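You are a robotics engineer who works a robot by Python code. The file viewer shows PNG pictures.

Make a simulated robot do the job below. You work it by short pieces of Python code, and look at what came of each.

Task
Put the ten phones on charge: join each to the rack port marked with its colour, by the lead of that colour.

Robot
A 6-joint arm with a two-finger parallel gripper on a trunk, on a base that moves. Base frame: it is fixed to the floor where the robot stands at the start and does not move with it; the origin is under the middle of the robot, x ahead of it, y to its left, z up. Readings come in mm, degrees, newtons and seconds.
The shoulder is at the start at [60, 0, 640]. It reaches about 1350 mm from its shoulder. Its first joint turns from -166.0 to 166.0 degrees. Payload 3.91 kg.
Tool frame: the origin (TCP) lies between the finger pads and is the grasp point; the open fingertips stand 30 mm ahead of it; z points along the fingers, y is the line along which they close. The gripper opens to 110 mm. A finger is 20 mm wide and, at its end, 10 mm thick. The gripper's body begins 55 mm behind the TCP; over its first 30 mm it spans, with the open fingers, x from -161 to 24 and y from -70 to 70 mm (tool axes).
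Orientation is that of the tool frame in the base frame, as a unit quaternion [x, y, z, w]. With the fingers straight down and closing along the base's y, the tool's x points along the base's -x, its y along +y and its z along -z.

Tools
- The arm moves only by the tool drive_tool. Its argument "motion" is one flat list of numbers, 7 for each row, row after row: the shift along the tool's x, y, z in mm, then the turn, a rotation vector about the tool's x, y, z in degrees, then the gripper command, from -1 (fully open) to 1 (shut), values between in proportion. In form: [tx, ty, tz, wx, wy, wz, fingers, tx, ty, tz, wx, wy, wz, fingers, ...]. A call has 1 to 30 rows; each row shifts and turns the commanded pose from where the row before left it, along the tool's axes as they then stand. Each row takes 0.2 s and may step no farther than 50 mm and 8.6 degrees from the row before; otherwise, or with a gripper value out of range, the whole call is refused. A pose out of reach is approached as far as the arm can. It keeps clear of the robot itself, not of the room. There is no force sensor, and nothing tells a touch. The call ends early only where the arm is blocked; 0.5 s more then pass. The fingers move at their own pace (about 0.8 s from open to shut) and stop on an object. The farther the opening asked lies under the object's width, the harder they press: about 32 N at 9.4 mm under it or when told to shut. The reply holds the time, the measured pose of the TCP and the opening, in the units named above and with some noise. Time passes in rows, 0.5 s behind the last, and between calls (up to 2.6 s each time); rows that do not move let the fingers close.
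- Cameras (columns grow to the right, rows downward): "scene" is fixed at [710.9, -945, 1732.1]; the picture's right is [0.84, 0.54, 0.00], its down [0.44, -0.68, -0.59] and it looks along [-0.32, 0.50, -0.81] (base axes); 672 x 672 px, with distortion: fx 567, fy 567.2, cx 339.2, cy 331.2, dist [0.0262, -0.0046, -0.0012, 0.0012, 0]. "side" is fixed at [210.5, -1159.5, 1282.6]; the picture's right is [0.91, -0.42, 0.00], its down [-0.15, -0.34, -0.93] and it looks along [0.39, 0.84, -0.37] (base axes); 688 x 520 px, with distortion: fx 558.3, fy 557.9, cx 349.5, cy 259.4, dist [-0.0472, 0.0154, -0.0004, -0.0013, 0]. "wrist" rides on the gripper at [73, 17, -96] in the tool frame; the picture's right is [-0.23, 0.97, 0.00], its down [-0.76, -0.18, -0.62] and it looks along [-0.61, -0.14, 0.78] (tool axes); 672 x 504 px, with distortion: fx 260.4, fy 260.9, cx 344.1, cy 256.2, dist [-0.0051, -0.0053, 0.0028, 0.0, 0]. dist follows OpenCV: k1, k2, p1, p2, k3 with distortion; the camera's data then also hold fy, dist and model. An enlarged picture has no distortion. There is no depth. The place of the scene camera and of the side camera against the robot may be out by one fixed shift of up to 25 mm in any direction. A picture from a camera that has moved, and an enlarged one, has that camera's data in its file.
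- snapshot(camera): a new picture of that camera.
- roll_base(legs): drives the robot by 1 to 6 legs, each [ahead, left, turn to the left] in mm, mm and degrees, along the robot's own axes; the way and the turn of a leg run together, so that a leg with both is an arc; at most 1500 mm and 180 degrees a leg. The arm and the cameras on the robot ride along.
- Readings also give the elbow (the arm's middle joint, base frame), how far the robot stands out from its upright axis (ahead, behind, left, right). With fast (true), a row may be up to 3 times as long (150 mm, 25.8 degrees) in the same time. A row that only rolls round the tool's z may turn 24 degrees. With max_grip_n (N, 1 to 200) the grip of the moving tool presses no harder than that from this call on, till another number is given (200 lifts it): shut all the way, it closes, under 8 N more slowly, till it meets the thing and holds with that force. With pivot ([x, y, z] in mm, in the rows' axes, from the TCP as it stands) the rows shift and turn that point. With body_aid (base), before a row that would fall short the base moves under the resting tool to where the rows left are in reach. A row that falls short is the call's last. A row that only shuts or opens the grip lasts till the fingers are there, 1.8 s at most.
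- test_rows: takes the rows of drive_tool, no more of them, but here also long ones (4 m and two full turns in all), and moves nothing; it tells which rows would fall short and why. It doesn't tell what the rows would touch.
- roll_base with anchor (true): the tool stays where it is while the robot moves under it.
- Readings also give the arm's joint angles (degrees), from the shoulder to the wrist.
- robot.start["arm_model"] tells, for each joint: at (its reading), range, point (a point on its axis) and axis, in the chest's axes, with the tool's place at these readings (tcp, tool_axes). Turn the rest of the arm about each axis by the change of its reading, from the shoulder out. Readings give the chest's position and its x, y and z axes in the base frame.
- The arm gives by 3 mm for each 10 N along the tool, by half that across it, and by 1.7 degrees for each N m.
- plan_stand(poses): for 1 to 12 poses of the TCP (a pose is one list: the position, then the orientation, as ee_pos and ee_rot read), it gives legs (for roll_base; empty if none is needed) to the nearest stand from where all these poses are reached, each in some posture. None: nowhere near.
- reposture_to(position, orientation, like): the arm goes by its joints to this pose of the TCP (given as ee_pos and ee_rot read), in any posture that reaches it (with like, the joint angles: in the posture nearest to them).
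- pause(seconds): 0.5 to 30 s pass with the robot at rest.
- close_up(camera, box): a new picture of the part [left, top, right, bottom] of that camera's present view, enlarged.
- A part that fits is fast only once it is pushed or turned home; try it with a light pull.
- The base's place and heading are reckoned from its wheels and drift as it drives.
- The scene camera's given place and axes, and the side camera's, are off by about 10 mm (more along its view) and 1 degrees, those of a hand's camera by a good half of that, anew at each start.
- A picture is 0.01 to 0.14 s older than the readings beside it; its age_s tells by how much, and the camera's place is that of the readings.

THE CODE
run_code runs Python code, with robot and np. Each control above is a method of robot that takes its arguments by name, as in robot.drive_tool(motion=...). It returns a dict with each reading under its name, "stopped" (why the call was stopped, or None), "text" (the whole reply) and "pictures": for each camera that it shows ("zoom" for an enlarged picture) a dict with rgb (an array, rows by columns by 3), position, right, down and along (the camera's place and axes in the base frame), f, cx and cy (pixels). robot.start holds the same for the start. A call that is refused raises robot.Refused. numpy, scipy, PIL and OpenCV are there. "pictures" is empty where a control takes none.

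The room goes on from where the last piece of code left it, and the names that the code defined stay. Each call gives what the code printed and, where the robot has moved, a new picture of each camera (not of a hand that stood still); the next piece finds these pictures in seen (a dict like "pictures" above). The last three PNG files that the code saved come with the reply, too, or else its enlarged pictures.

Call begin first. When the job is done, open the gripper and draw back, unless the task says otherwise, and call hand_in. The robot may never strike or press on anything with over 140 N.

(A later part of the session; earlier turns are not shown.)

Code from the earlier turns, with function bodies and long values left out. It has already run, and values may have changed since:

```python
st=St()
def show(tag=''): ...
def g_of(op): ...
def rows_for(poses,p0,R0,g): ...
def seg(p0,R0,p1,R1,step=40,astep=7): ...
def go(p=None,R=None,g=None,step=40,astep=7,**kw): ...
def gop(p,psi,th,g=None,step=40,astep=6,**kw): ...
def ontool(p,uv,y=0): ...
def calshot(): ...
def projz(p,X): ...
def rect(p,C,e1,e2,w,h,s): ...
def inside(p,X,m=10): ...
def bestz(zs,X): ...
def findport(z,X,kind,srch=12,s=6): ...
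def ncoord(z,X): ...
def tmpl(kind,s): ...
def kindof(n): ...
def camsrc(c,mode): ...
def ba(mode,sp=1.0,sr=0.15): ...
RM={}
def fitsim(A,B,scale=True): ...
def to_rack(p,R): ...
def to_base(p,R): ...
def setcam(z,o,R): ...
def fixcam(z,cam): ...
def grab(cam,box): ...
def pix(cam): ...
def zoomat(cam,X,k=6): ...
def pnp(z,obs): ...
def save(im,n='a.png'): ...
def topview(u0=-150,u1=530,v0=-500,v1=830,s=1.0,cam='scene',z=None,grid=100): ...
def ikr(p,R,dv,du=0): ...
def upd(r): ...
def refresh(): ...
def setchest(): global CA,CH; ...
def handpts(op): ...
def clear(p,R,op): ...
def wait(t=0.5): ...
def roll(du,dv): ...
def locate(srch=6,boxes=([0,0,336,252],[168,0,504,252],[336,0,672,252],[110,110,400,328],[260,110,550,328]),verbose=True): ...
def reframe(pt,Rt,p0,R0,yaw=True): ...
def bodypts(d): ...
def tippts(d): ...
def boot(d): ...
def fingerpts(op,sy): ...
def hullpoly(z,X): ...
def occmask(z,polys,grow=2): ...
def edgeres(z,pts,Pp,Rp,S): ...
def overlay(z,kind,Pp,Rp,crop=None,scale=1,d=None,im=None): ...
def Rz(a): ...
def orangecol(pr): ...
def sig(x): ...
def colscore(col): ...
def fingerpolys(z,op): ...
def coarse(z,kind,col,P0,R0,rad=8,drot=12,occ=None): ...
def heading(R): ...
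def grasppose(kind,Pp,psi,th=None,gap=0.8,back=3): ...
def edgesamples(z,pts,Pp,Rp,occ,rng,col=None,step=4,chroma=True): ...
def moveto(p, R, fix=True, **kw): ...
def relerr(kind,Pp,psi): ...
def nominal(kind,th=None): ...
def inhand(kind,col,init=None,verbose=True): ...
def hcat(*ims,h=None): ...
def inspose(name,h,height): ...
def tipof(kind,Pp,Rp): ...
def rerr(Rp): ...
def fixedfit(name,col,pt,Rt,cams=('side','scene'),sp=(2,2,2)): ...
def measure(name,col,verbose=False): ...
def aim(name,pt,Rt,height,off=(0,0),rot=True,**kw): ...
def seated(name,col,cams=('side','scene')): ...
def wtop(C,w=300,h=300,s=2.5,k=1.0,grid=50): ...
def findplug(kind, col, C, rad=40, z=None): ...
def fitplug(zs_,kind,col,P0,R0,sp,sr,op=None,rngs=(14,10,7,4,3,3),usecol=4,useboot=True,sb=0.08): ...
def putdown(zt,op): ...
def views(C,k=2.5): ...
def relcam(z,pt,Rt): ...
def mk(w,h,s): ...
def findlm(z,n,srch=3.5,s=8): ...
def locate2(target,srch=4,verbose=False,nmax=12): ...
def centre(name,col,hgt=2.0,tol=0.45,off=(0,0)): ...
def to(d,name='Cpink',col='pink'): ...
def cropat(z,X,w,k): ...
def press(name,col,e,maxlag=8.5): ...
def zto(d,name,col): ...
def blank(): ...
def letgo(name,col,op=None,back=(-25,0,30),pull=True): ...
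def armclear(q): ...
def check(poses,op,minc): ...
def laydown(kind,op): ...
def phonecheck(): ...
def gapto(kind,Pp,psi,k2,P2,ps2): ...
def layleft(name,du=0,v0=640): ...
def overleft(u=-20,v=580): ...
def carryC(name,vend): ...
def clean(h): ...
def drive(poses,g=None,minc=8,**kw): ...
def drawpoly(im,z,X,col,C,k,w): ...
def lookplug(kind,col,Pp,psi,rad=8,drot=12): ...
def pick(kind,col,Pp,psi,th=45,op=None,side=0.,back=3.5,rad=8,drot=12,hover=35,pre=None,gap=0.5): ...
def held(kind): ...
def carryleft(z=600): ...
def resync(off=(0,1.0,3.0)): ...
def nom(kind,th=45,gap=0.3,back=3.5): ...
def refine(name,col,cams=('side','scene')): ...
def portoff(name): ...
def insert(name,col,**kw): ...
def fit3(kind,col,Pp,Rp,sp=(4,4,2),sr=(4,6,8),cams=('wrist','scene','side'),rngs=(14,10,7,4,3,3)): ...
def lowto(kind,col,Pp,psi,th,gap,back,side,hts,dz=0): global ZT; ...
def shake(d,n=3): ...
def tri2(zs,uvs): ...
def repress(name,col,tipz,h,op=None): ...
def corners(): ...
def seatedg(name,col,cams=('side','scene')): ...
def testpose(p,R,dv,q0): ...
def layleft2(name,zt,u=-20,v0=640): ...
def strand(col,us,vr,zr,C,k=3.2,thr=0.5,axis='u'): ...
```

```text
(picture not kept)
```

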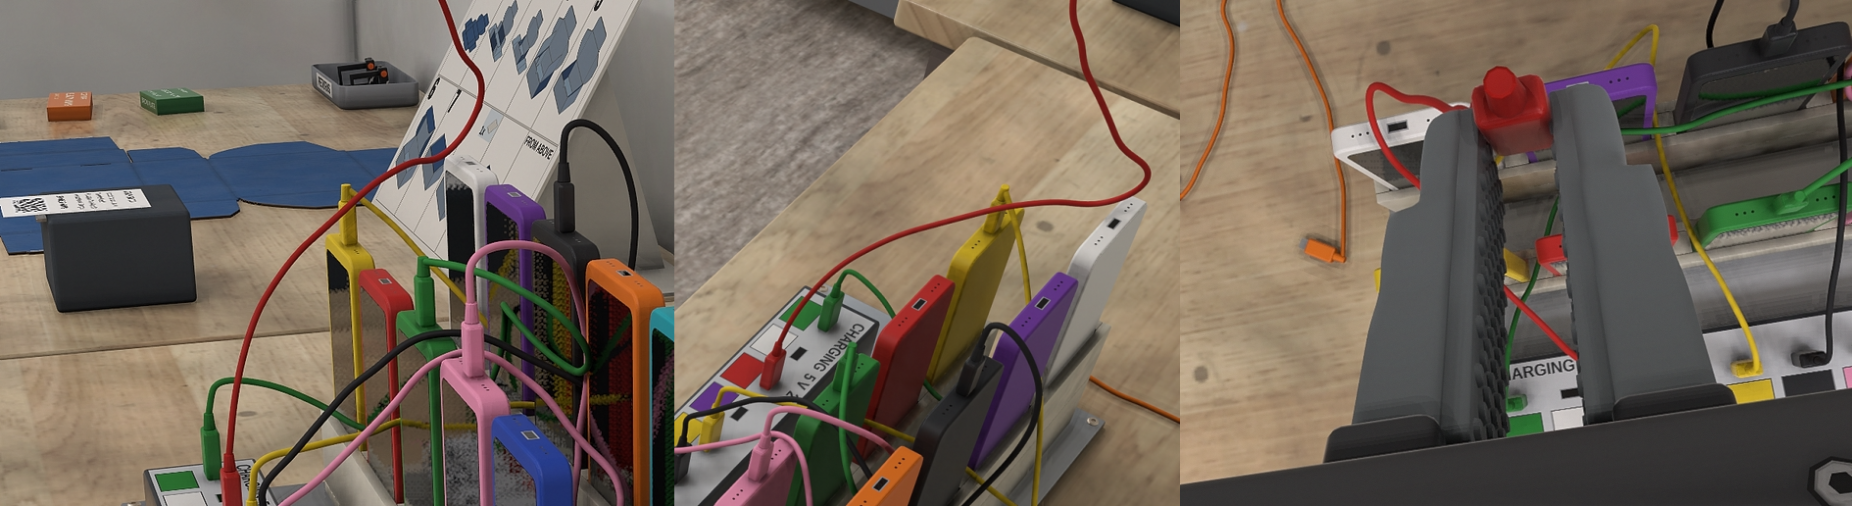

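```python
blank()
gop([100,272,465],180,-45,step=10)
gop([165,275,445],180,-45,step=10);wait();held('C')
strand('red',[55,70,86,100,120,140,156,175],(230,420),(128,330),(90,310,180))
gop([185,280,405],180,-45,step=8);wait();held('C')
strand('red',[55,70,86,100,120,140,156,175],(230,420),(100,330),(90,310,180))
save(hcat(views(np.array([90,300,130.]),4),zoomat('wrist',np.array([120,309,130.]),3)['rgb']),'b.png');show()
```

```text
u 55 (v,z,area) [(268, 131, 52)]
u 70 (v,z,area) [(288, 134, 80)]
u 86 (v,z,area) [(240, 128, 21), (294, 144, 104)]
u 100 (v,z,area) [(300, 153, 89)]
u 120 (v,z,area) [(305, 166, 64)]
u 140 (v,z,area) [(315, 173, 38)]
u 156 (v,z,area) [(327, 175, 53)]
u 175 (v,z,area) [(342, 186, 435)]
u 55 (v,z,area) [(281, 116, 108)]
u 70 (v,z,area) [(288, 124, 95)]
u 86 (v,z,area) [(266, 113, 1460), (290, 136, 79)]
u 100 (v,z,area) [(363, 102, 43), (269, 107, 74), (295, 144, 55), (238, 163, 67)]
u 120 (v,z,area) [(299, 155, 52)]
u 140 (v,z,area) [(308, 162, 50)]
u 156 (v,z,area) [(324, 163, 36)]
u 175 (v,z,area) [(333, 165, 25)]
 p [185.57 279.36 401.85] ang [179.75 -45.08   0.  ] op 11.5 q [ -34.4    6.1    0.    65.6  -28.7   73.1 -139.7] err [ 0.57 -0.64 -3.15] stopped None
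at 1171 s; pictures: scene, wrist, side, a.png, b.png
```

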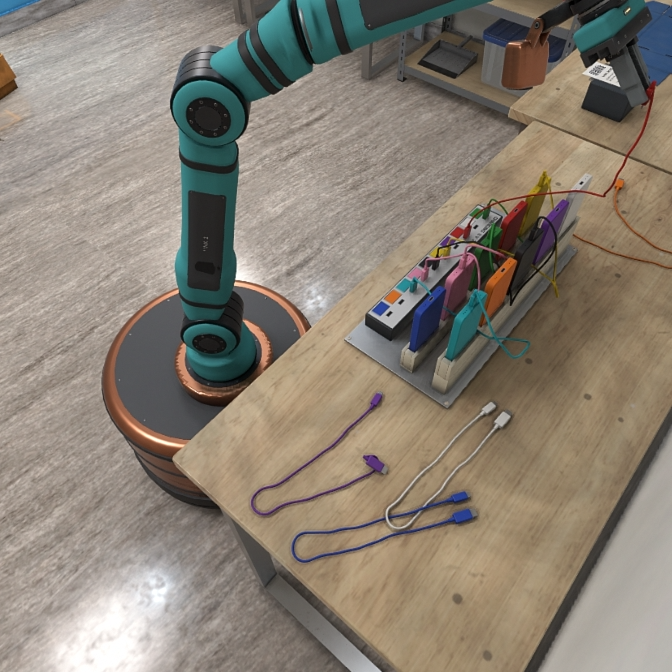

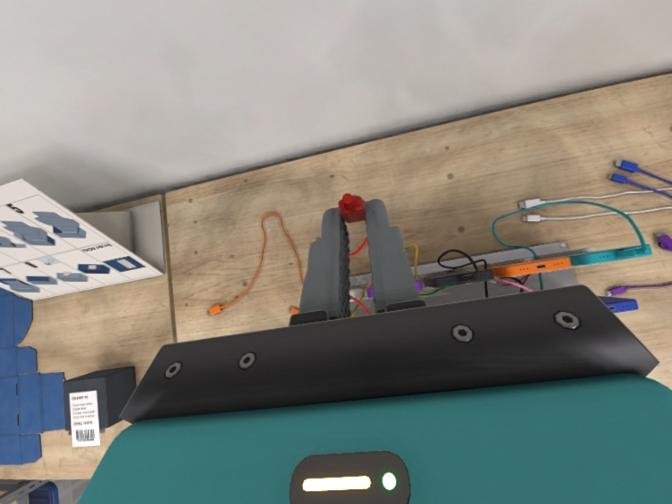

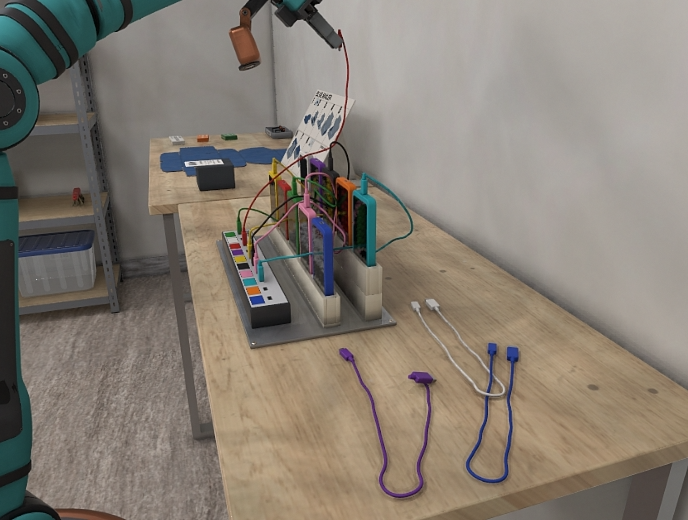

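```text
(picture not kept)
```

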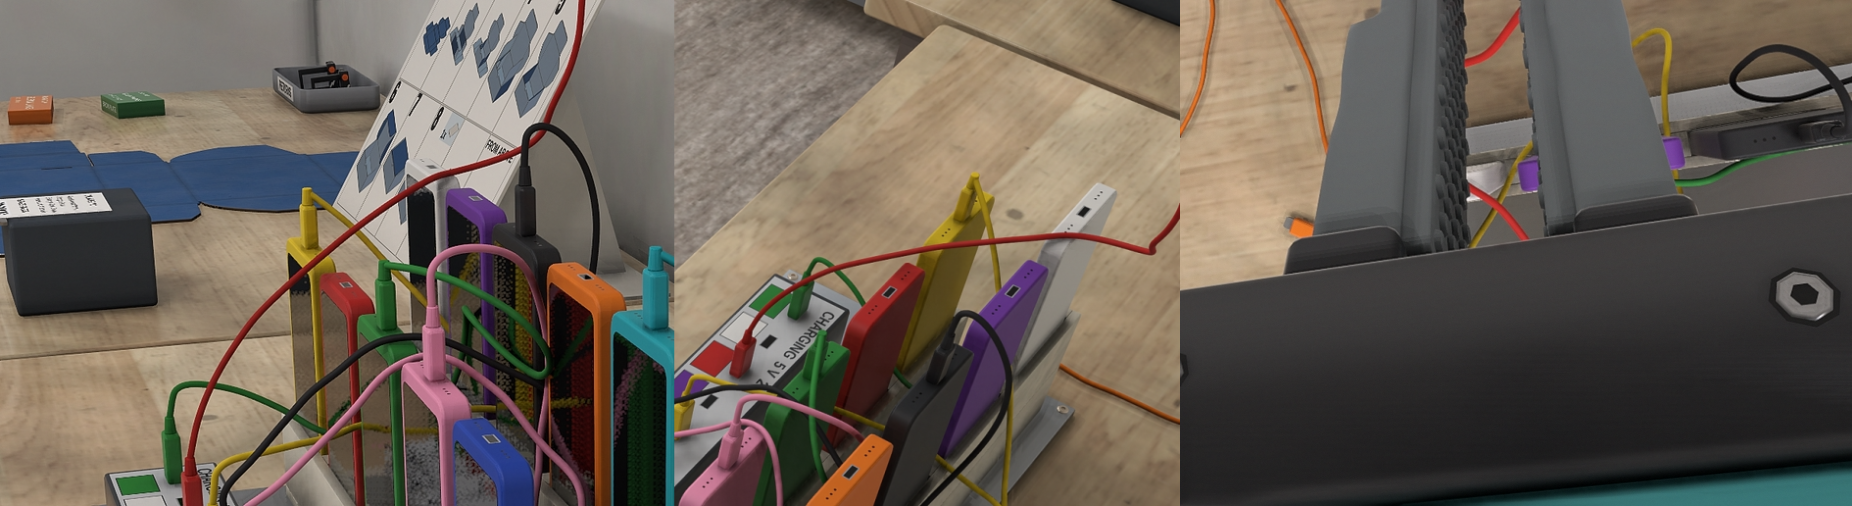

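```python
blank()
gop([190,300,445],180,-45,step=10)
gop([215,345,415],180,-45,step=10);wait();held('C')
strand('red',[55,70,86,100,120,140,156,175],(230,420),(100,330),(90,310,180))
gop([290,375,330],180,-45,step=10);wait();held('C')
strand('red',[55,70,86,100,120,140,156,175],(230,420),(60,330),(90,310,180))
save(views(np.array([120,320,130.]),3.5),'b.png');show()
```

```text
u 55 (v,z,area) [(283, 116, 132)]
u 70 (v,z,area) [(292, 125, 105)]
u 86 (v,z,area) [(265, 113, 1462), (294, 136, 91)]
u 100 (v,z,area) [(377, 100, 8), (269, 107, 74), (302, 144, 77), (235, 169, 38)]
u 120 (v,z,area) [(307, 157, 63)]
u 140 (v,z,area) [(319, 164, 48)]
u 156 (v,z,area) [(336, 163, 34)]
u 175 (v,z,area) [(345, 167, 47)]
u 55 (v,z,area) [(277, 116, 79)]
u 70 (v,z,area) [(285, 123, 86)]
u 86 (v,z,area) [(255, 72, 463), (264, 110, 1740), (327, 111, 13), (290, 133, 96)]
u 100 (v,z,area) [(371, 96, 164), (269, 107, 77), (299, 139, 59), (242, 158, 91)]
u 120 (v,z,area) [(309, 148, 84), (254, 180, 82)]
u 140 (v,z,area) [(416, 123, 9), (342, 159, 114), (279, 183, 51)]
u 156 (v,z,area) [(409, 138, 64), (365, 165, 39)]
u 175 (v,z,area) [(372, 168, 25)]
 p [290.57 372.92 325.23] ang [179.84 -44.93  -0.06] op 11.5 q [ -34.6   18.8    0.    56.9  -29.5   69.7 -137.4] err [ 0.57 -2.08 -4.77] stopped None
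at 1178 s; pictures: scene, wrist, side, a.png, b.png
```

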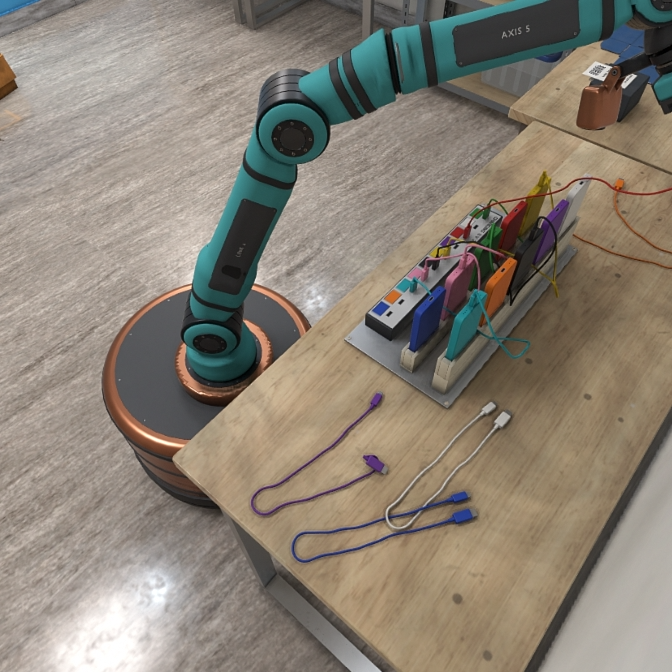

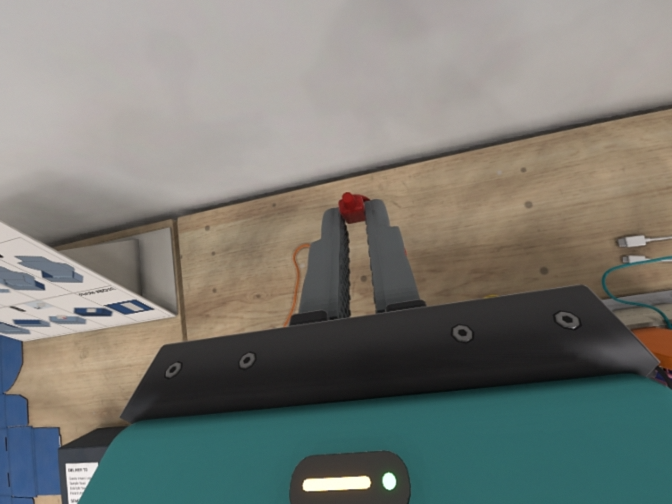

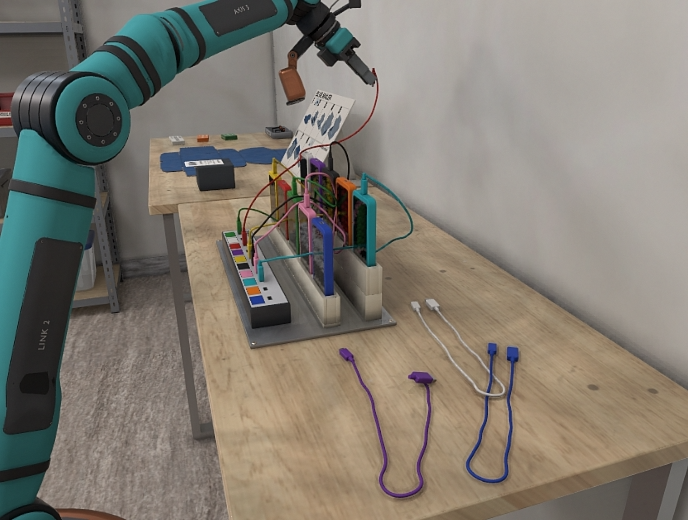

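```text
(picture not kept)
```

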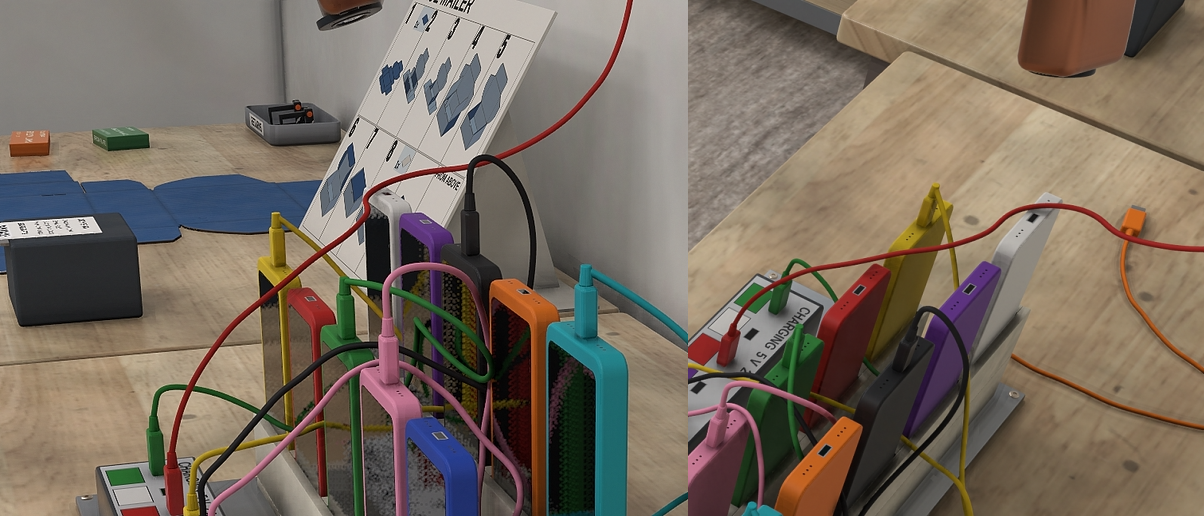

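```python
blank()
gop([332,455,322],180,-45,step=8);wait();held('C')
print(st.p+st.R@(st.h[0]+st.h[1]@np.array([-20,0,0])))
strand('red',[40,55,70,86,100,120,140,156,175],(230,420),(60,330),(90,310,180))
save(views(np.array([120,320,130.]),3.5),'b.png');show()
```

```text
[357.16 453.08 323.02]
u 40 (v,z,area) [(282, 93, 447)]
u 55 (v,z,area) [(293, 103, 128)]
u 70 (v,z,area) [(300, 113, 151)]
u 86 (v,z,area) [(255, 72, 469), (264, 110, 1750), (311, 122, 167), (276, 135, 6)]
u 100 (v,z,area) [(388, 93, 152), (269, 107, 70), (320, 131, 136), (240, 162, 85)]
u 120 (v,z,area) [(327, 144, 124)]
u 140 (v,z,area) [(367, 146, 438), (286, 185, 107)]
u 156 (v,z,area) [(384, 158, 290)]
u 175 (v,z,area) [(379, 176, 62)]
 p [332.2  453.22 319.81] ang [179.78 -44.9   -0.03] op 11.5 q [ -36.9   30.4    0.    39.5  -29.9   75.8 -138.4] err [ 0.2  -1.78 -2.19] stopped None
at 1182 s; pictures: scene, wrist, side, a.png, b.png
```

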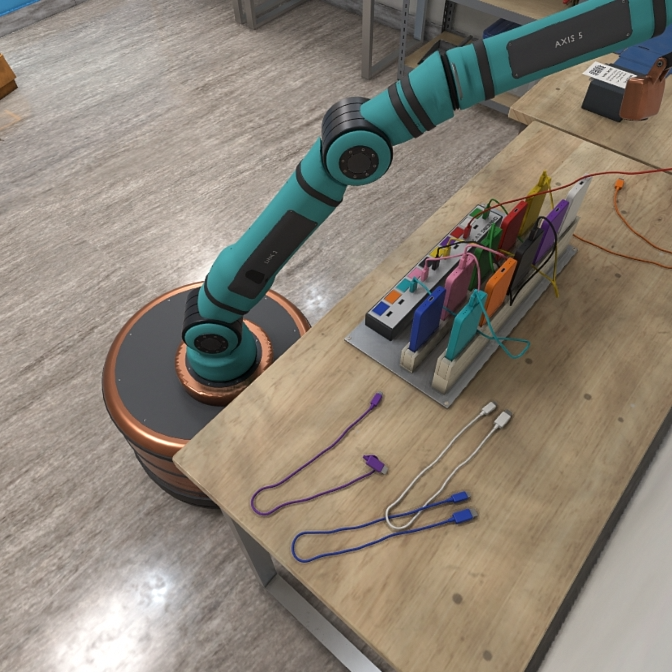

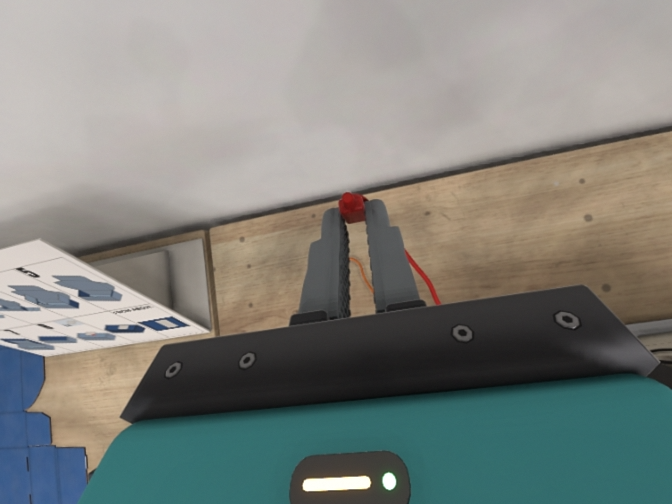

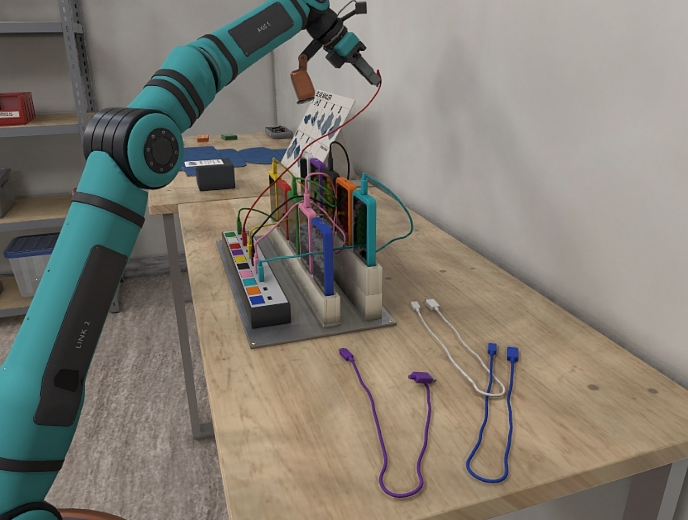

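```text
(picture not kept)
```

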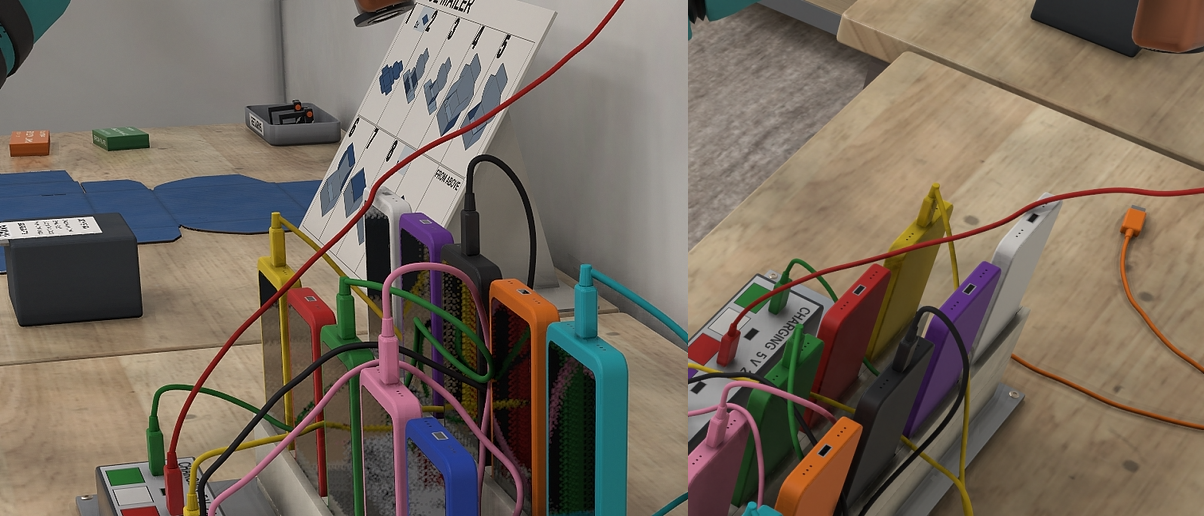

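```python
blank()
gop([368,455,265],180,-45,step=8);wait();held('C')
strand('red',[55,70,86,100,120,140,156,175],(230,420),(60,330),(90,310,180))
gop([392,380,262],180,-45,step=8)
gop([400,295,258],180,-45,step=8);wait();held('C')
strand('red',[55,70,86,100,120,140,156,175],(230,420),(60,330),(90,310,180))
save(views(np.array([120,320,130.]),3.5),'b.png');show()
```

```text
u 55 (v,z,area) [(299, 99, 178), (264, 115, 6), (259, 117, 6), (244, 124, 22)]
u 70 (v,z,area) [(306, 110, 199)]
u 86 (v,z,area) [(255, 72, 465), (264, 110, 1753), (317, 120, 302)]
u 100 (v,z,area) [(395, 92, 126), (269, 107, 75), (325, 131, 164), (238, 165, 63)]
u 120 (v,z,area) [(333, 144, 118)]
u 140 (v,z,area) [(350, 155, 403)]
u 156 (v,z,area) [(374, 161, 146)]
u 175 (v,z,area) [(373, 172, 39)]
u 55 (v,z,area) [(291, 107, 121)]
u 70 (v,z,area) [(296, 116, 85)]
u 86 (v,z,area) [(255, 72, 439), (264, 110, 1729), (314, 113, 115), (270, 132, 109)]
u 100 (v,z,area) [(346, 94, 85), (269, 107, 70), (327, 109, 27), (303, 126, 31), (252, 141, 132)]
u 120 (v,z,area) [(366, 82, 54), (302, 132, 21)]
u 140 (v,z,area) [(301, 136, 27)]
u 156 (v,z,area) []
u 175 (v,z,area) []
 p [400.18 294.28 255.89] ang [179.8  -44.87   0.  ] op 11.5 q [ -25.1   21.6    0.    60.4  -25.1   59.8 -143.3] err [ 0.18 -0.72 -2.11] stopped None
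at 1190 s; pictures: scene, wrist, side, a.png, b.png
```

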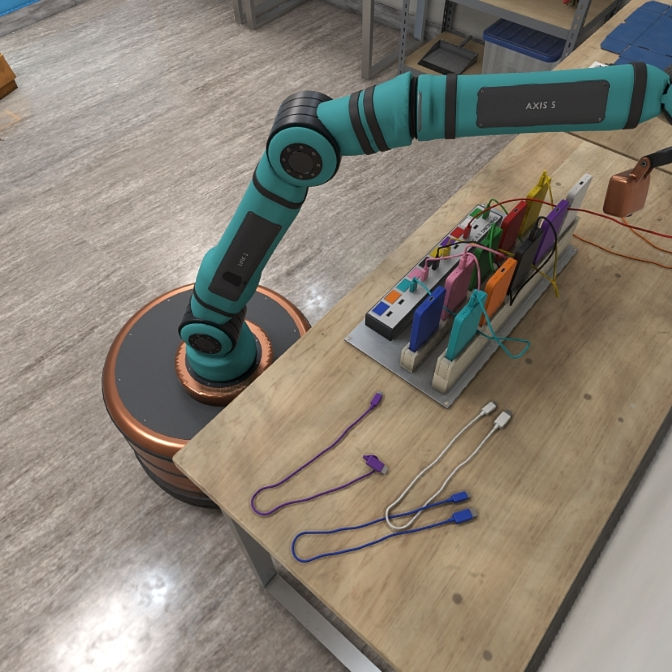

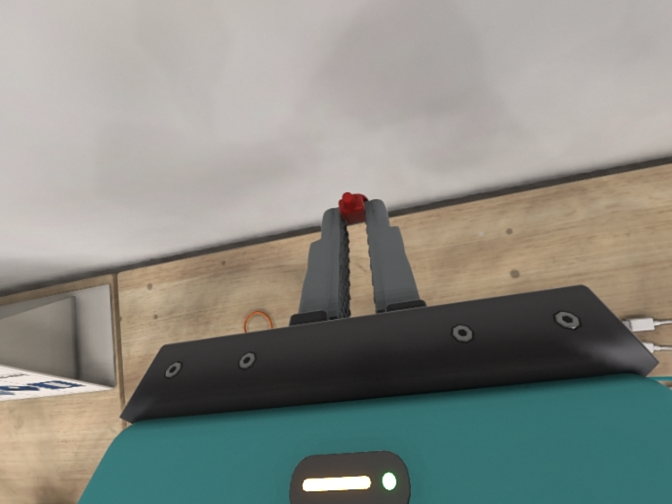

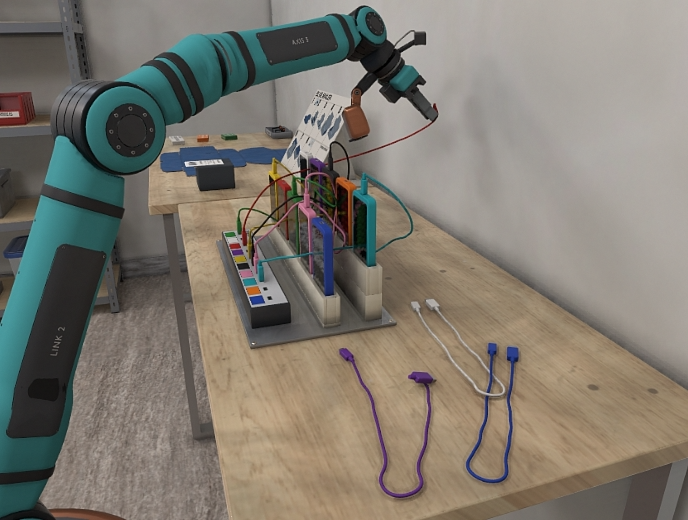

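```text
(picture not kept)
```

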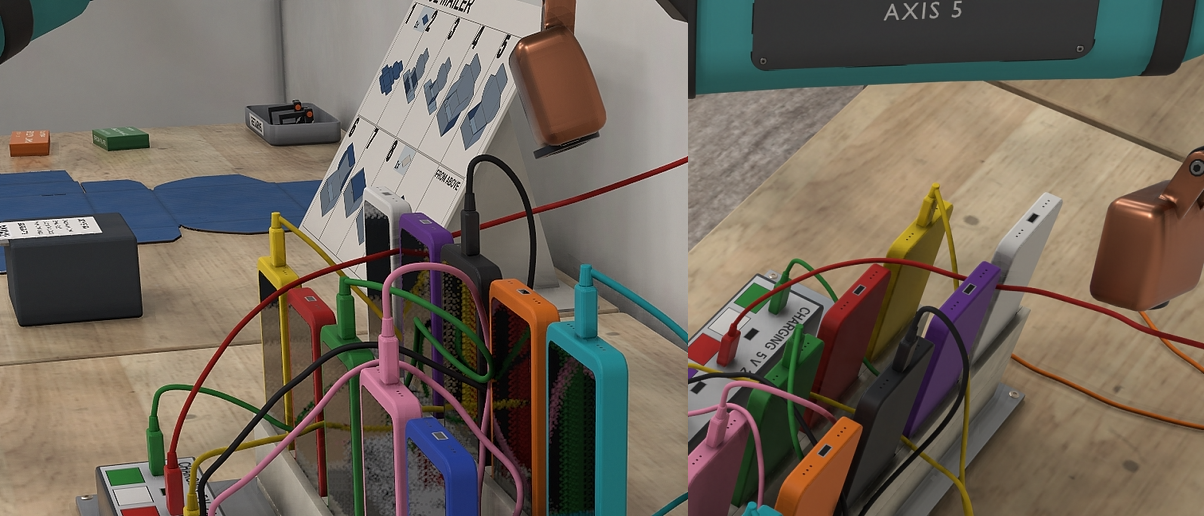

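```python
blank()
gop([330,309,255],180,-45,step=10)
gop([220,309,255],180,-45,step=10);wait();held('C')
a=views(np.array([160,300,120.]),3.5)
gop([140,309,255],180,-45,step=8);wait();held('C')
save(np.vstack([a,views(np.array([140,300,120.]),3.5)]),'b.png');show()
```

```text
p [140.27 309.07 253.86] ang [179.86 -44.96  -0.13] op 11.5 q [ -39.2    0.9    0.    87.8  -35.    61.2 -125.6] err [ 0.27  0.07 -1.14] stopped None
at 1199 s; pictures: scene, wrist, side, a.png, b.png
```

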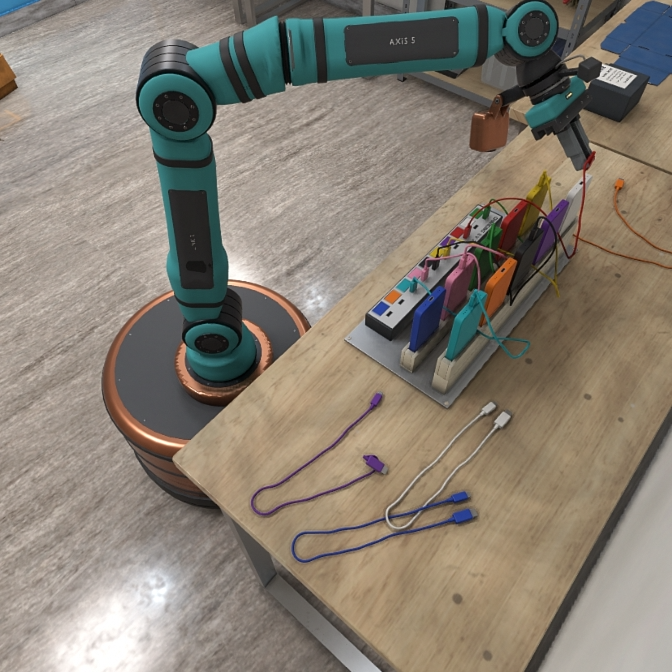

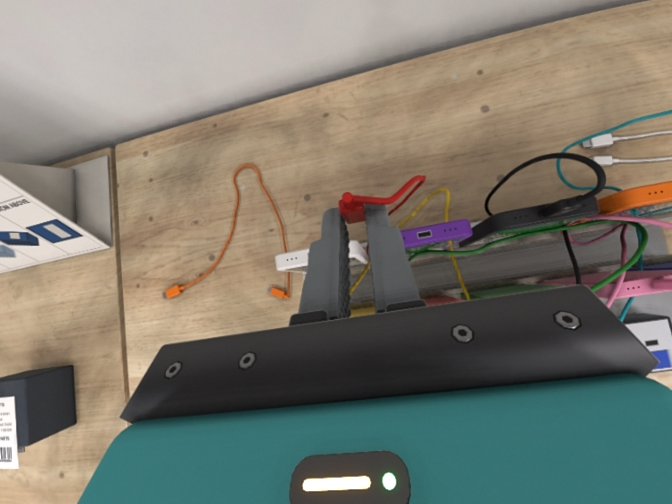

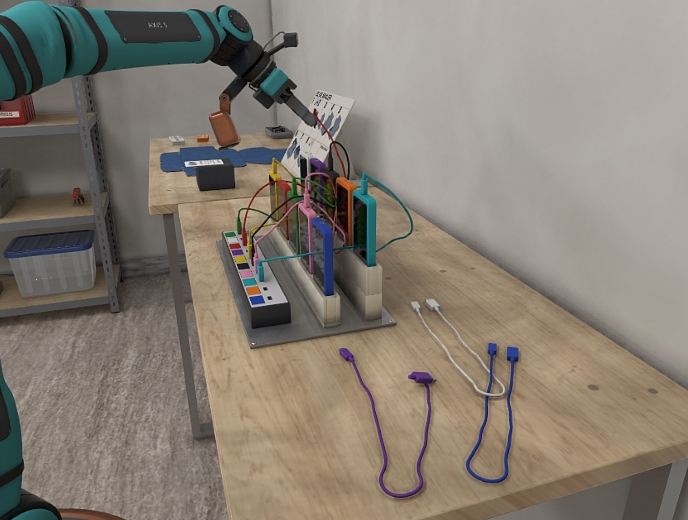

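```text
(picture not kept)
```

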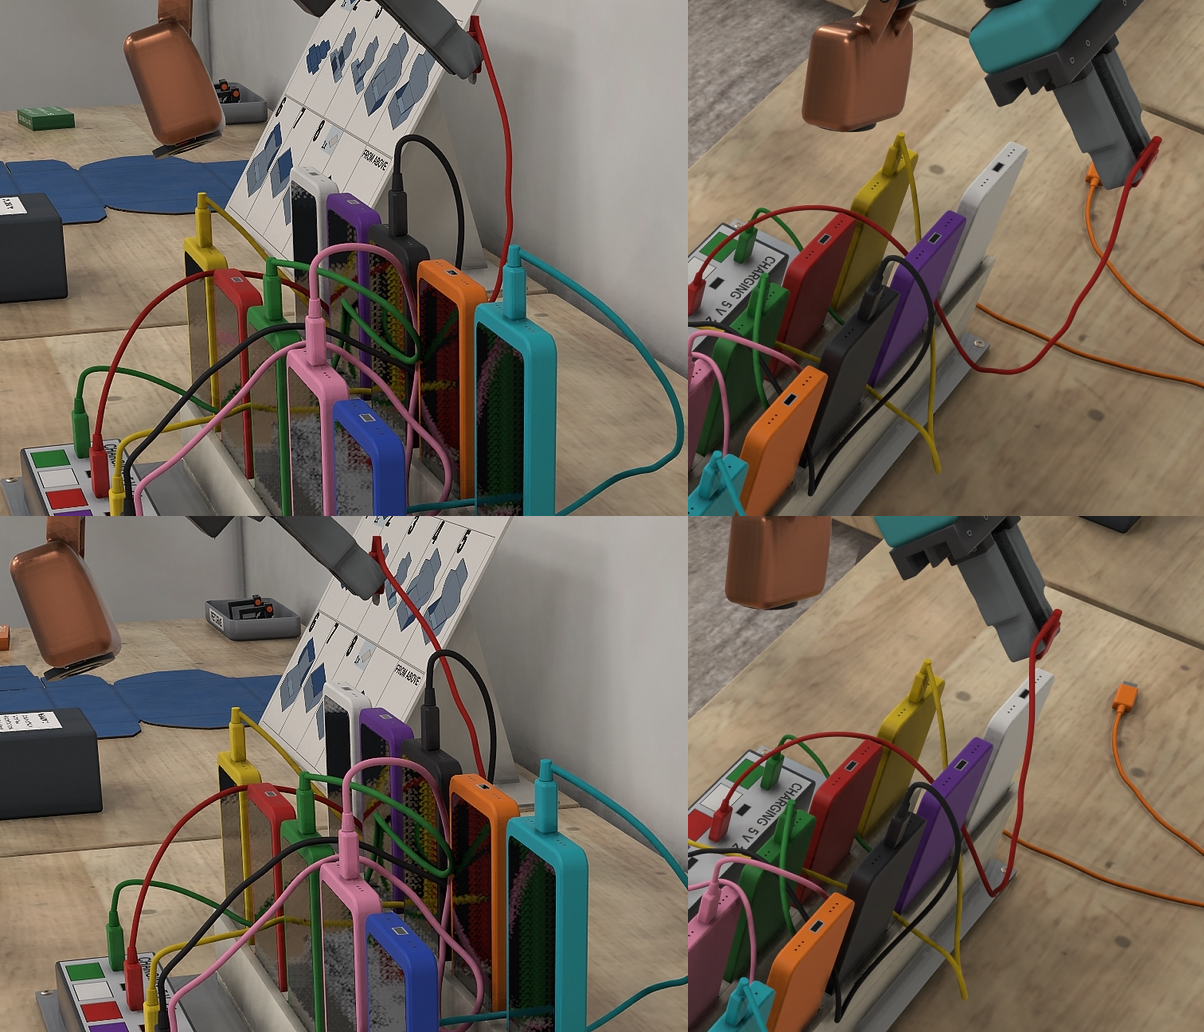

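```python
blank()
gop([125,335,245],180,-45,step=8)
gop([90,330,235],180,-45,step=8);wait();held('C')
strand('red',[120,140,150,165,175,190],(230,420),(40,260),(150,310,150),k=3.5)
save(hcat(views(np.array([140,300,150.]),4),zoomat('wrist',np.array([156,309,162.]),2.5)['rgb']),'b.png');show()
```

```text
u 120 (v,z,area) [(404, 72, 357), (312, 216, 107)]
u 140 (v,z,area) [(355, 89, 23), (282, 197, 37)]
u 150 (v,z,area) [(273, 184, 38)]
u 165 (v,z,area) [(307, 98, 5), (260, 161, 32)]
u 175 (v,z,area) [(272, 117, 39), (252, 126, 11)]
u 190 (v,z,area) [(258, 102, 29), (243, 116, 12)]
 p [ 90.14 329.42 233.28] ang [179.88 -45.1   -0.06] op 11.5 q [ -44.2   -1.1    0.    92.   -37.9   62.3 -119.6] err [ 0.14 -0.58 -1.72] stopped None
at 1202 s; pictures: scene, wrist, side, a.png, b.png
```

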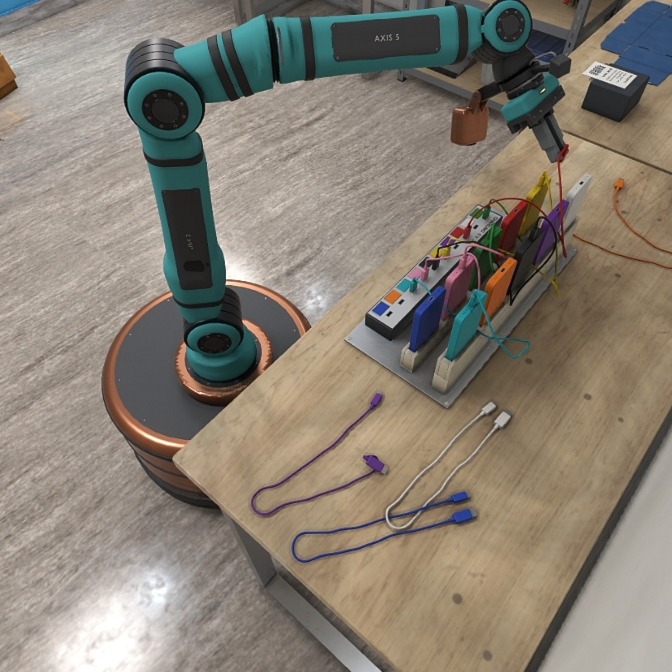

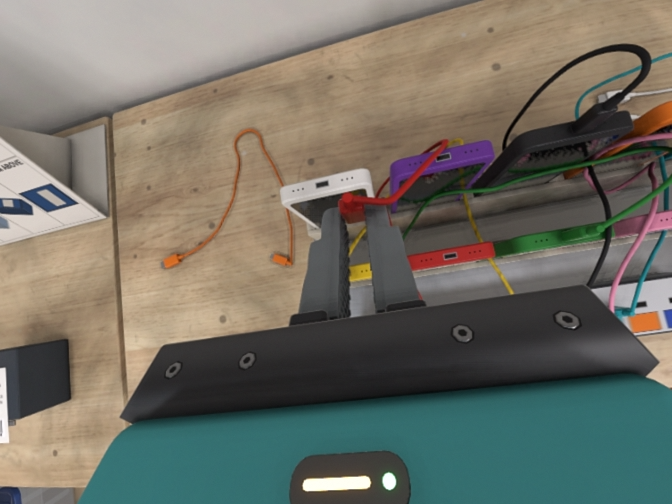

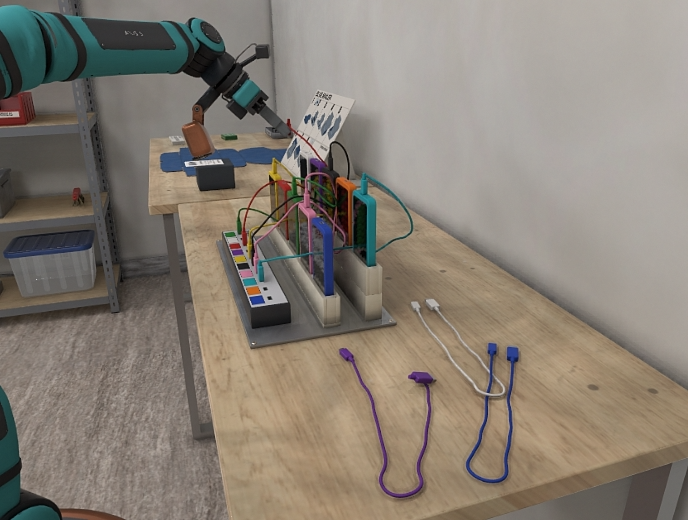

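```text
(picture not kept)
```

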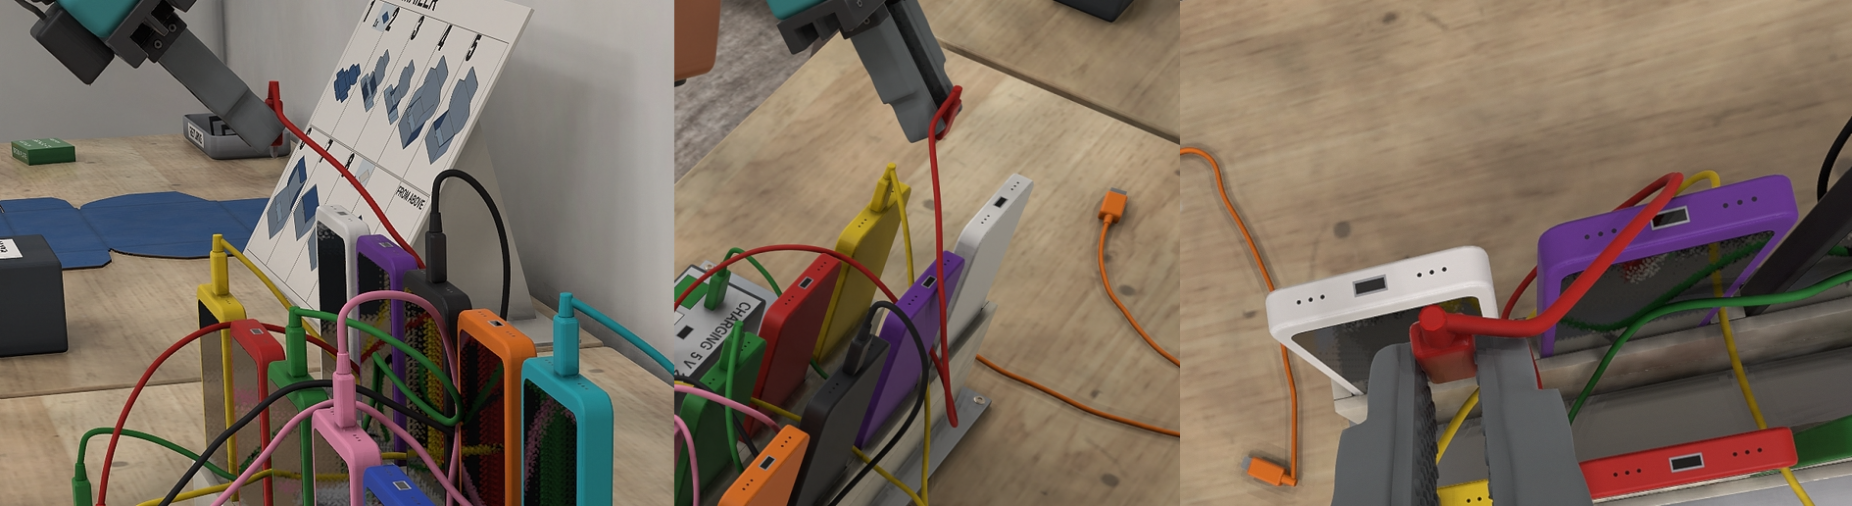

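```python
blank()
gop([165,325,245],180,-45,step=8)
gop([170,268,245],180,-45,step=8);wait()
gop([125,262,240],180,-45,step=8);wait();held('C')
strand('red',[150,165,175,190],(170,420),(40,260),(150,260,150),k=3.5)
save(hcat(views(np.array([140,260,150.]),4),zoomat('wrist',np.array([156,240,162.]),2.5)['rgb']),'b.png');show()
```

```text
u 150 (v,z,area) [(293, 93, 11), (191, 203, 20), (259, 211, 33), (235, 218, 50), (260, 233, 322)]
u 165 (v,z,area) [(247, 122, 32), (219, 180, 57)]
u 175 (v,z,area) [(253, 125, 21), (227, 126, 8)]
u 190 (v,z,area) [(256, 101, 20), (211, 116, 12), (243, 116, 16)]
 p [123.47 262.84 238.04] ang [179.85 -44.97  -0.06] op 11.5 q [ -37.    -3.5    0.    94.1  -34.6   58.4 -126.4] err [-1.53  0.84 -1.96] stopped None
at 1209 s; pictures: scene, wrist, side, a.png, b.png
```

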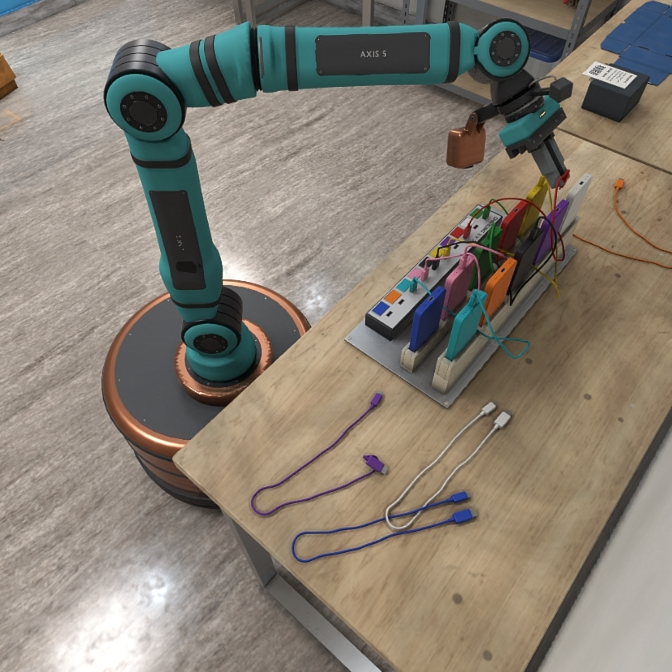

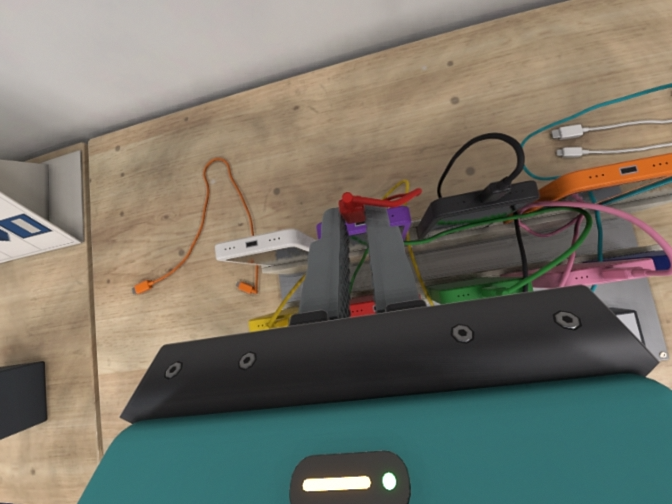

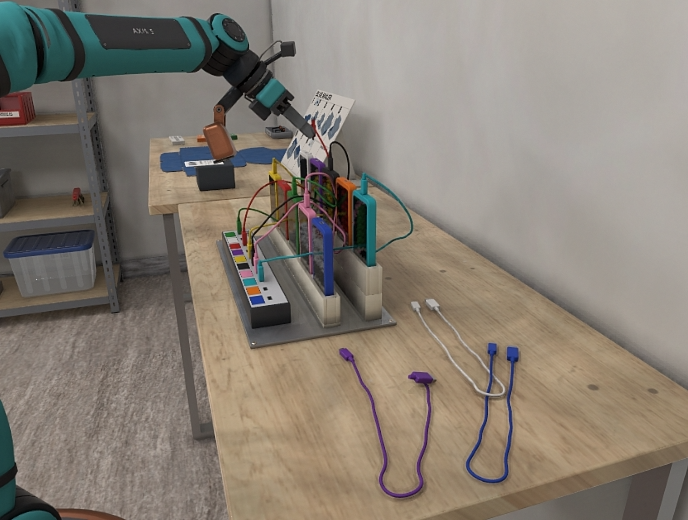

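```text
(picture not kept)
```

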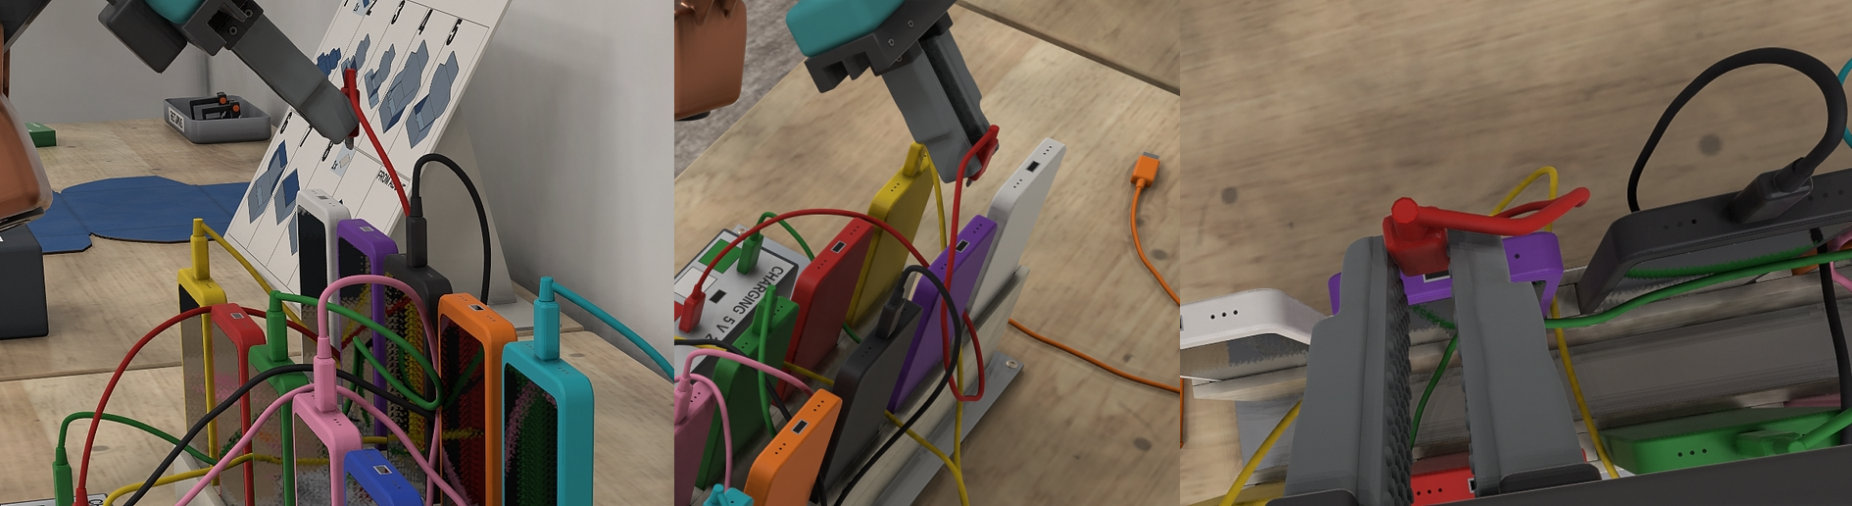

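```python
blank()
gop([90,255,222],180,-45,step=8)
p,R=inspose('Cred',st.h,25);go(p+[0,-4,12],R,step=8);go(p,R,step=6);wait();held('C')
strand('red',[100,120,140,150,165,175,190],(170,330),(40,260),(150,260,150),k=3.5)
pt,Rt,im=refine('Cred','red');corners()
save(np.vstack([im[:,:1204],views(RM['Cred']+[30,0,10.],4.5)]),'b.png');show()
```

```text
u 100 (v,z,area) [(310, 93, 154), (269, 107, 76), (197, 118, 57), (239, 154, 137), (192, 155, 218)]
u 120 (v,z,area) [(240, 103, 14), (190, 111, 11), (174, 117, 27), (185, 135, 155), (259, 136, 23)]
u 140 (v,z,area) []
u 150 (v,z,area) []
u 165 (v,z,area) []
u 175 (v,z,area) [(283, 92, 40), (192, 109, 4), (173, 130, 12)]
u 190 (v,z,area) [(252, 46, 12), (201, 93, 16), (263, 106, 18)]
  refine x [-1.51  0.05  0.47  0.01 -2.74 -0.04 -0.01 -0.07 -0.03] [25, 40, 53] 0.4
finger corners in plug frame [[13.5, -0.1, 9.9], [-1.3, -0.1, -3.6]]
 p [ 59.97 262.21 180.28] ang [179.78 -44.33  -0.11] op 11.5 q [ -41.8   -7.8    0.   104.1  -38.3   57.  -118.2] err [-1.26 -0.83 -1.91] stopped None
at 1214 s; pictures: scene, wrist, side, a.png, b.png
```

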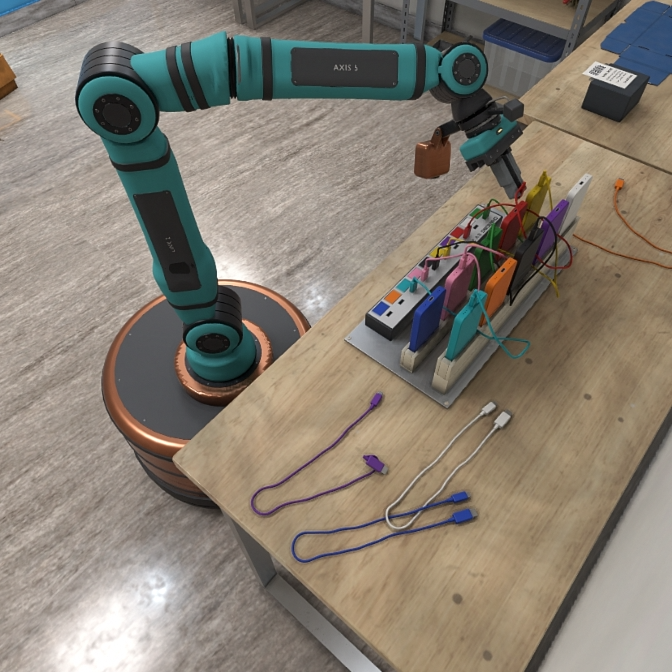

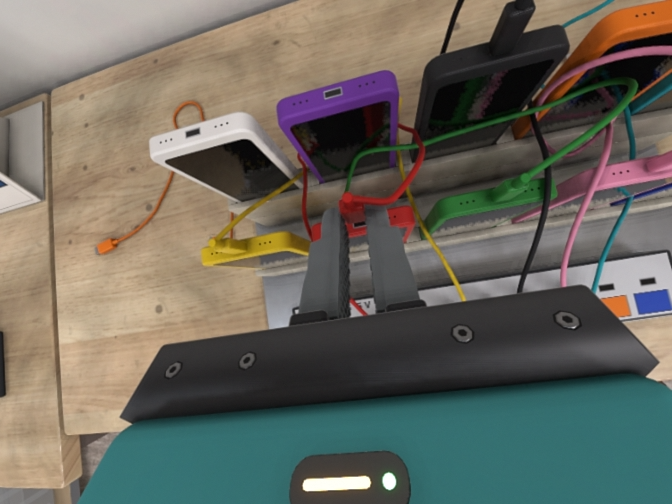

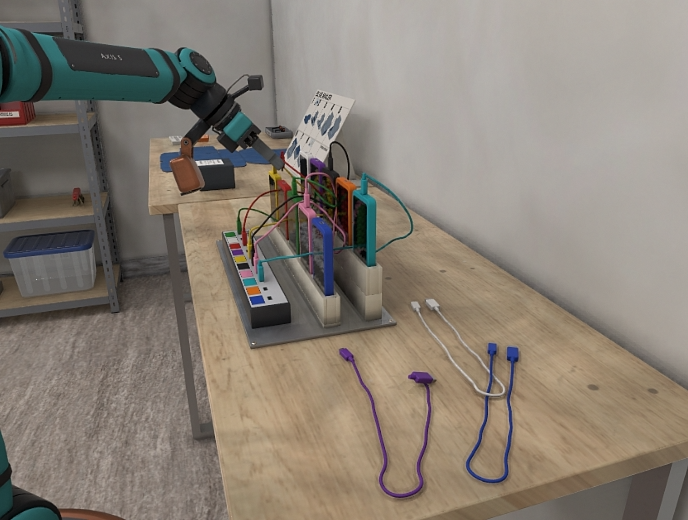

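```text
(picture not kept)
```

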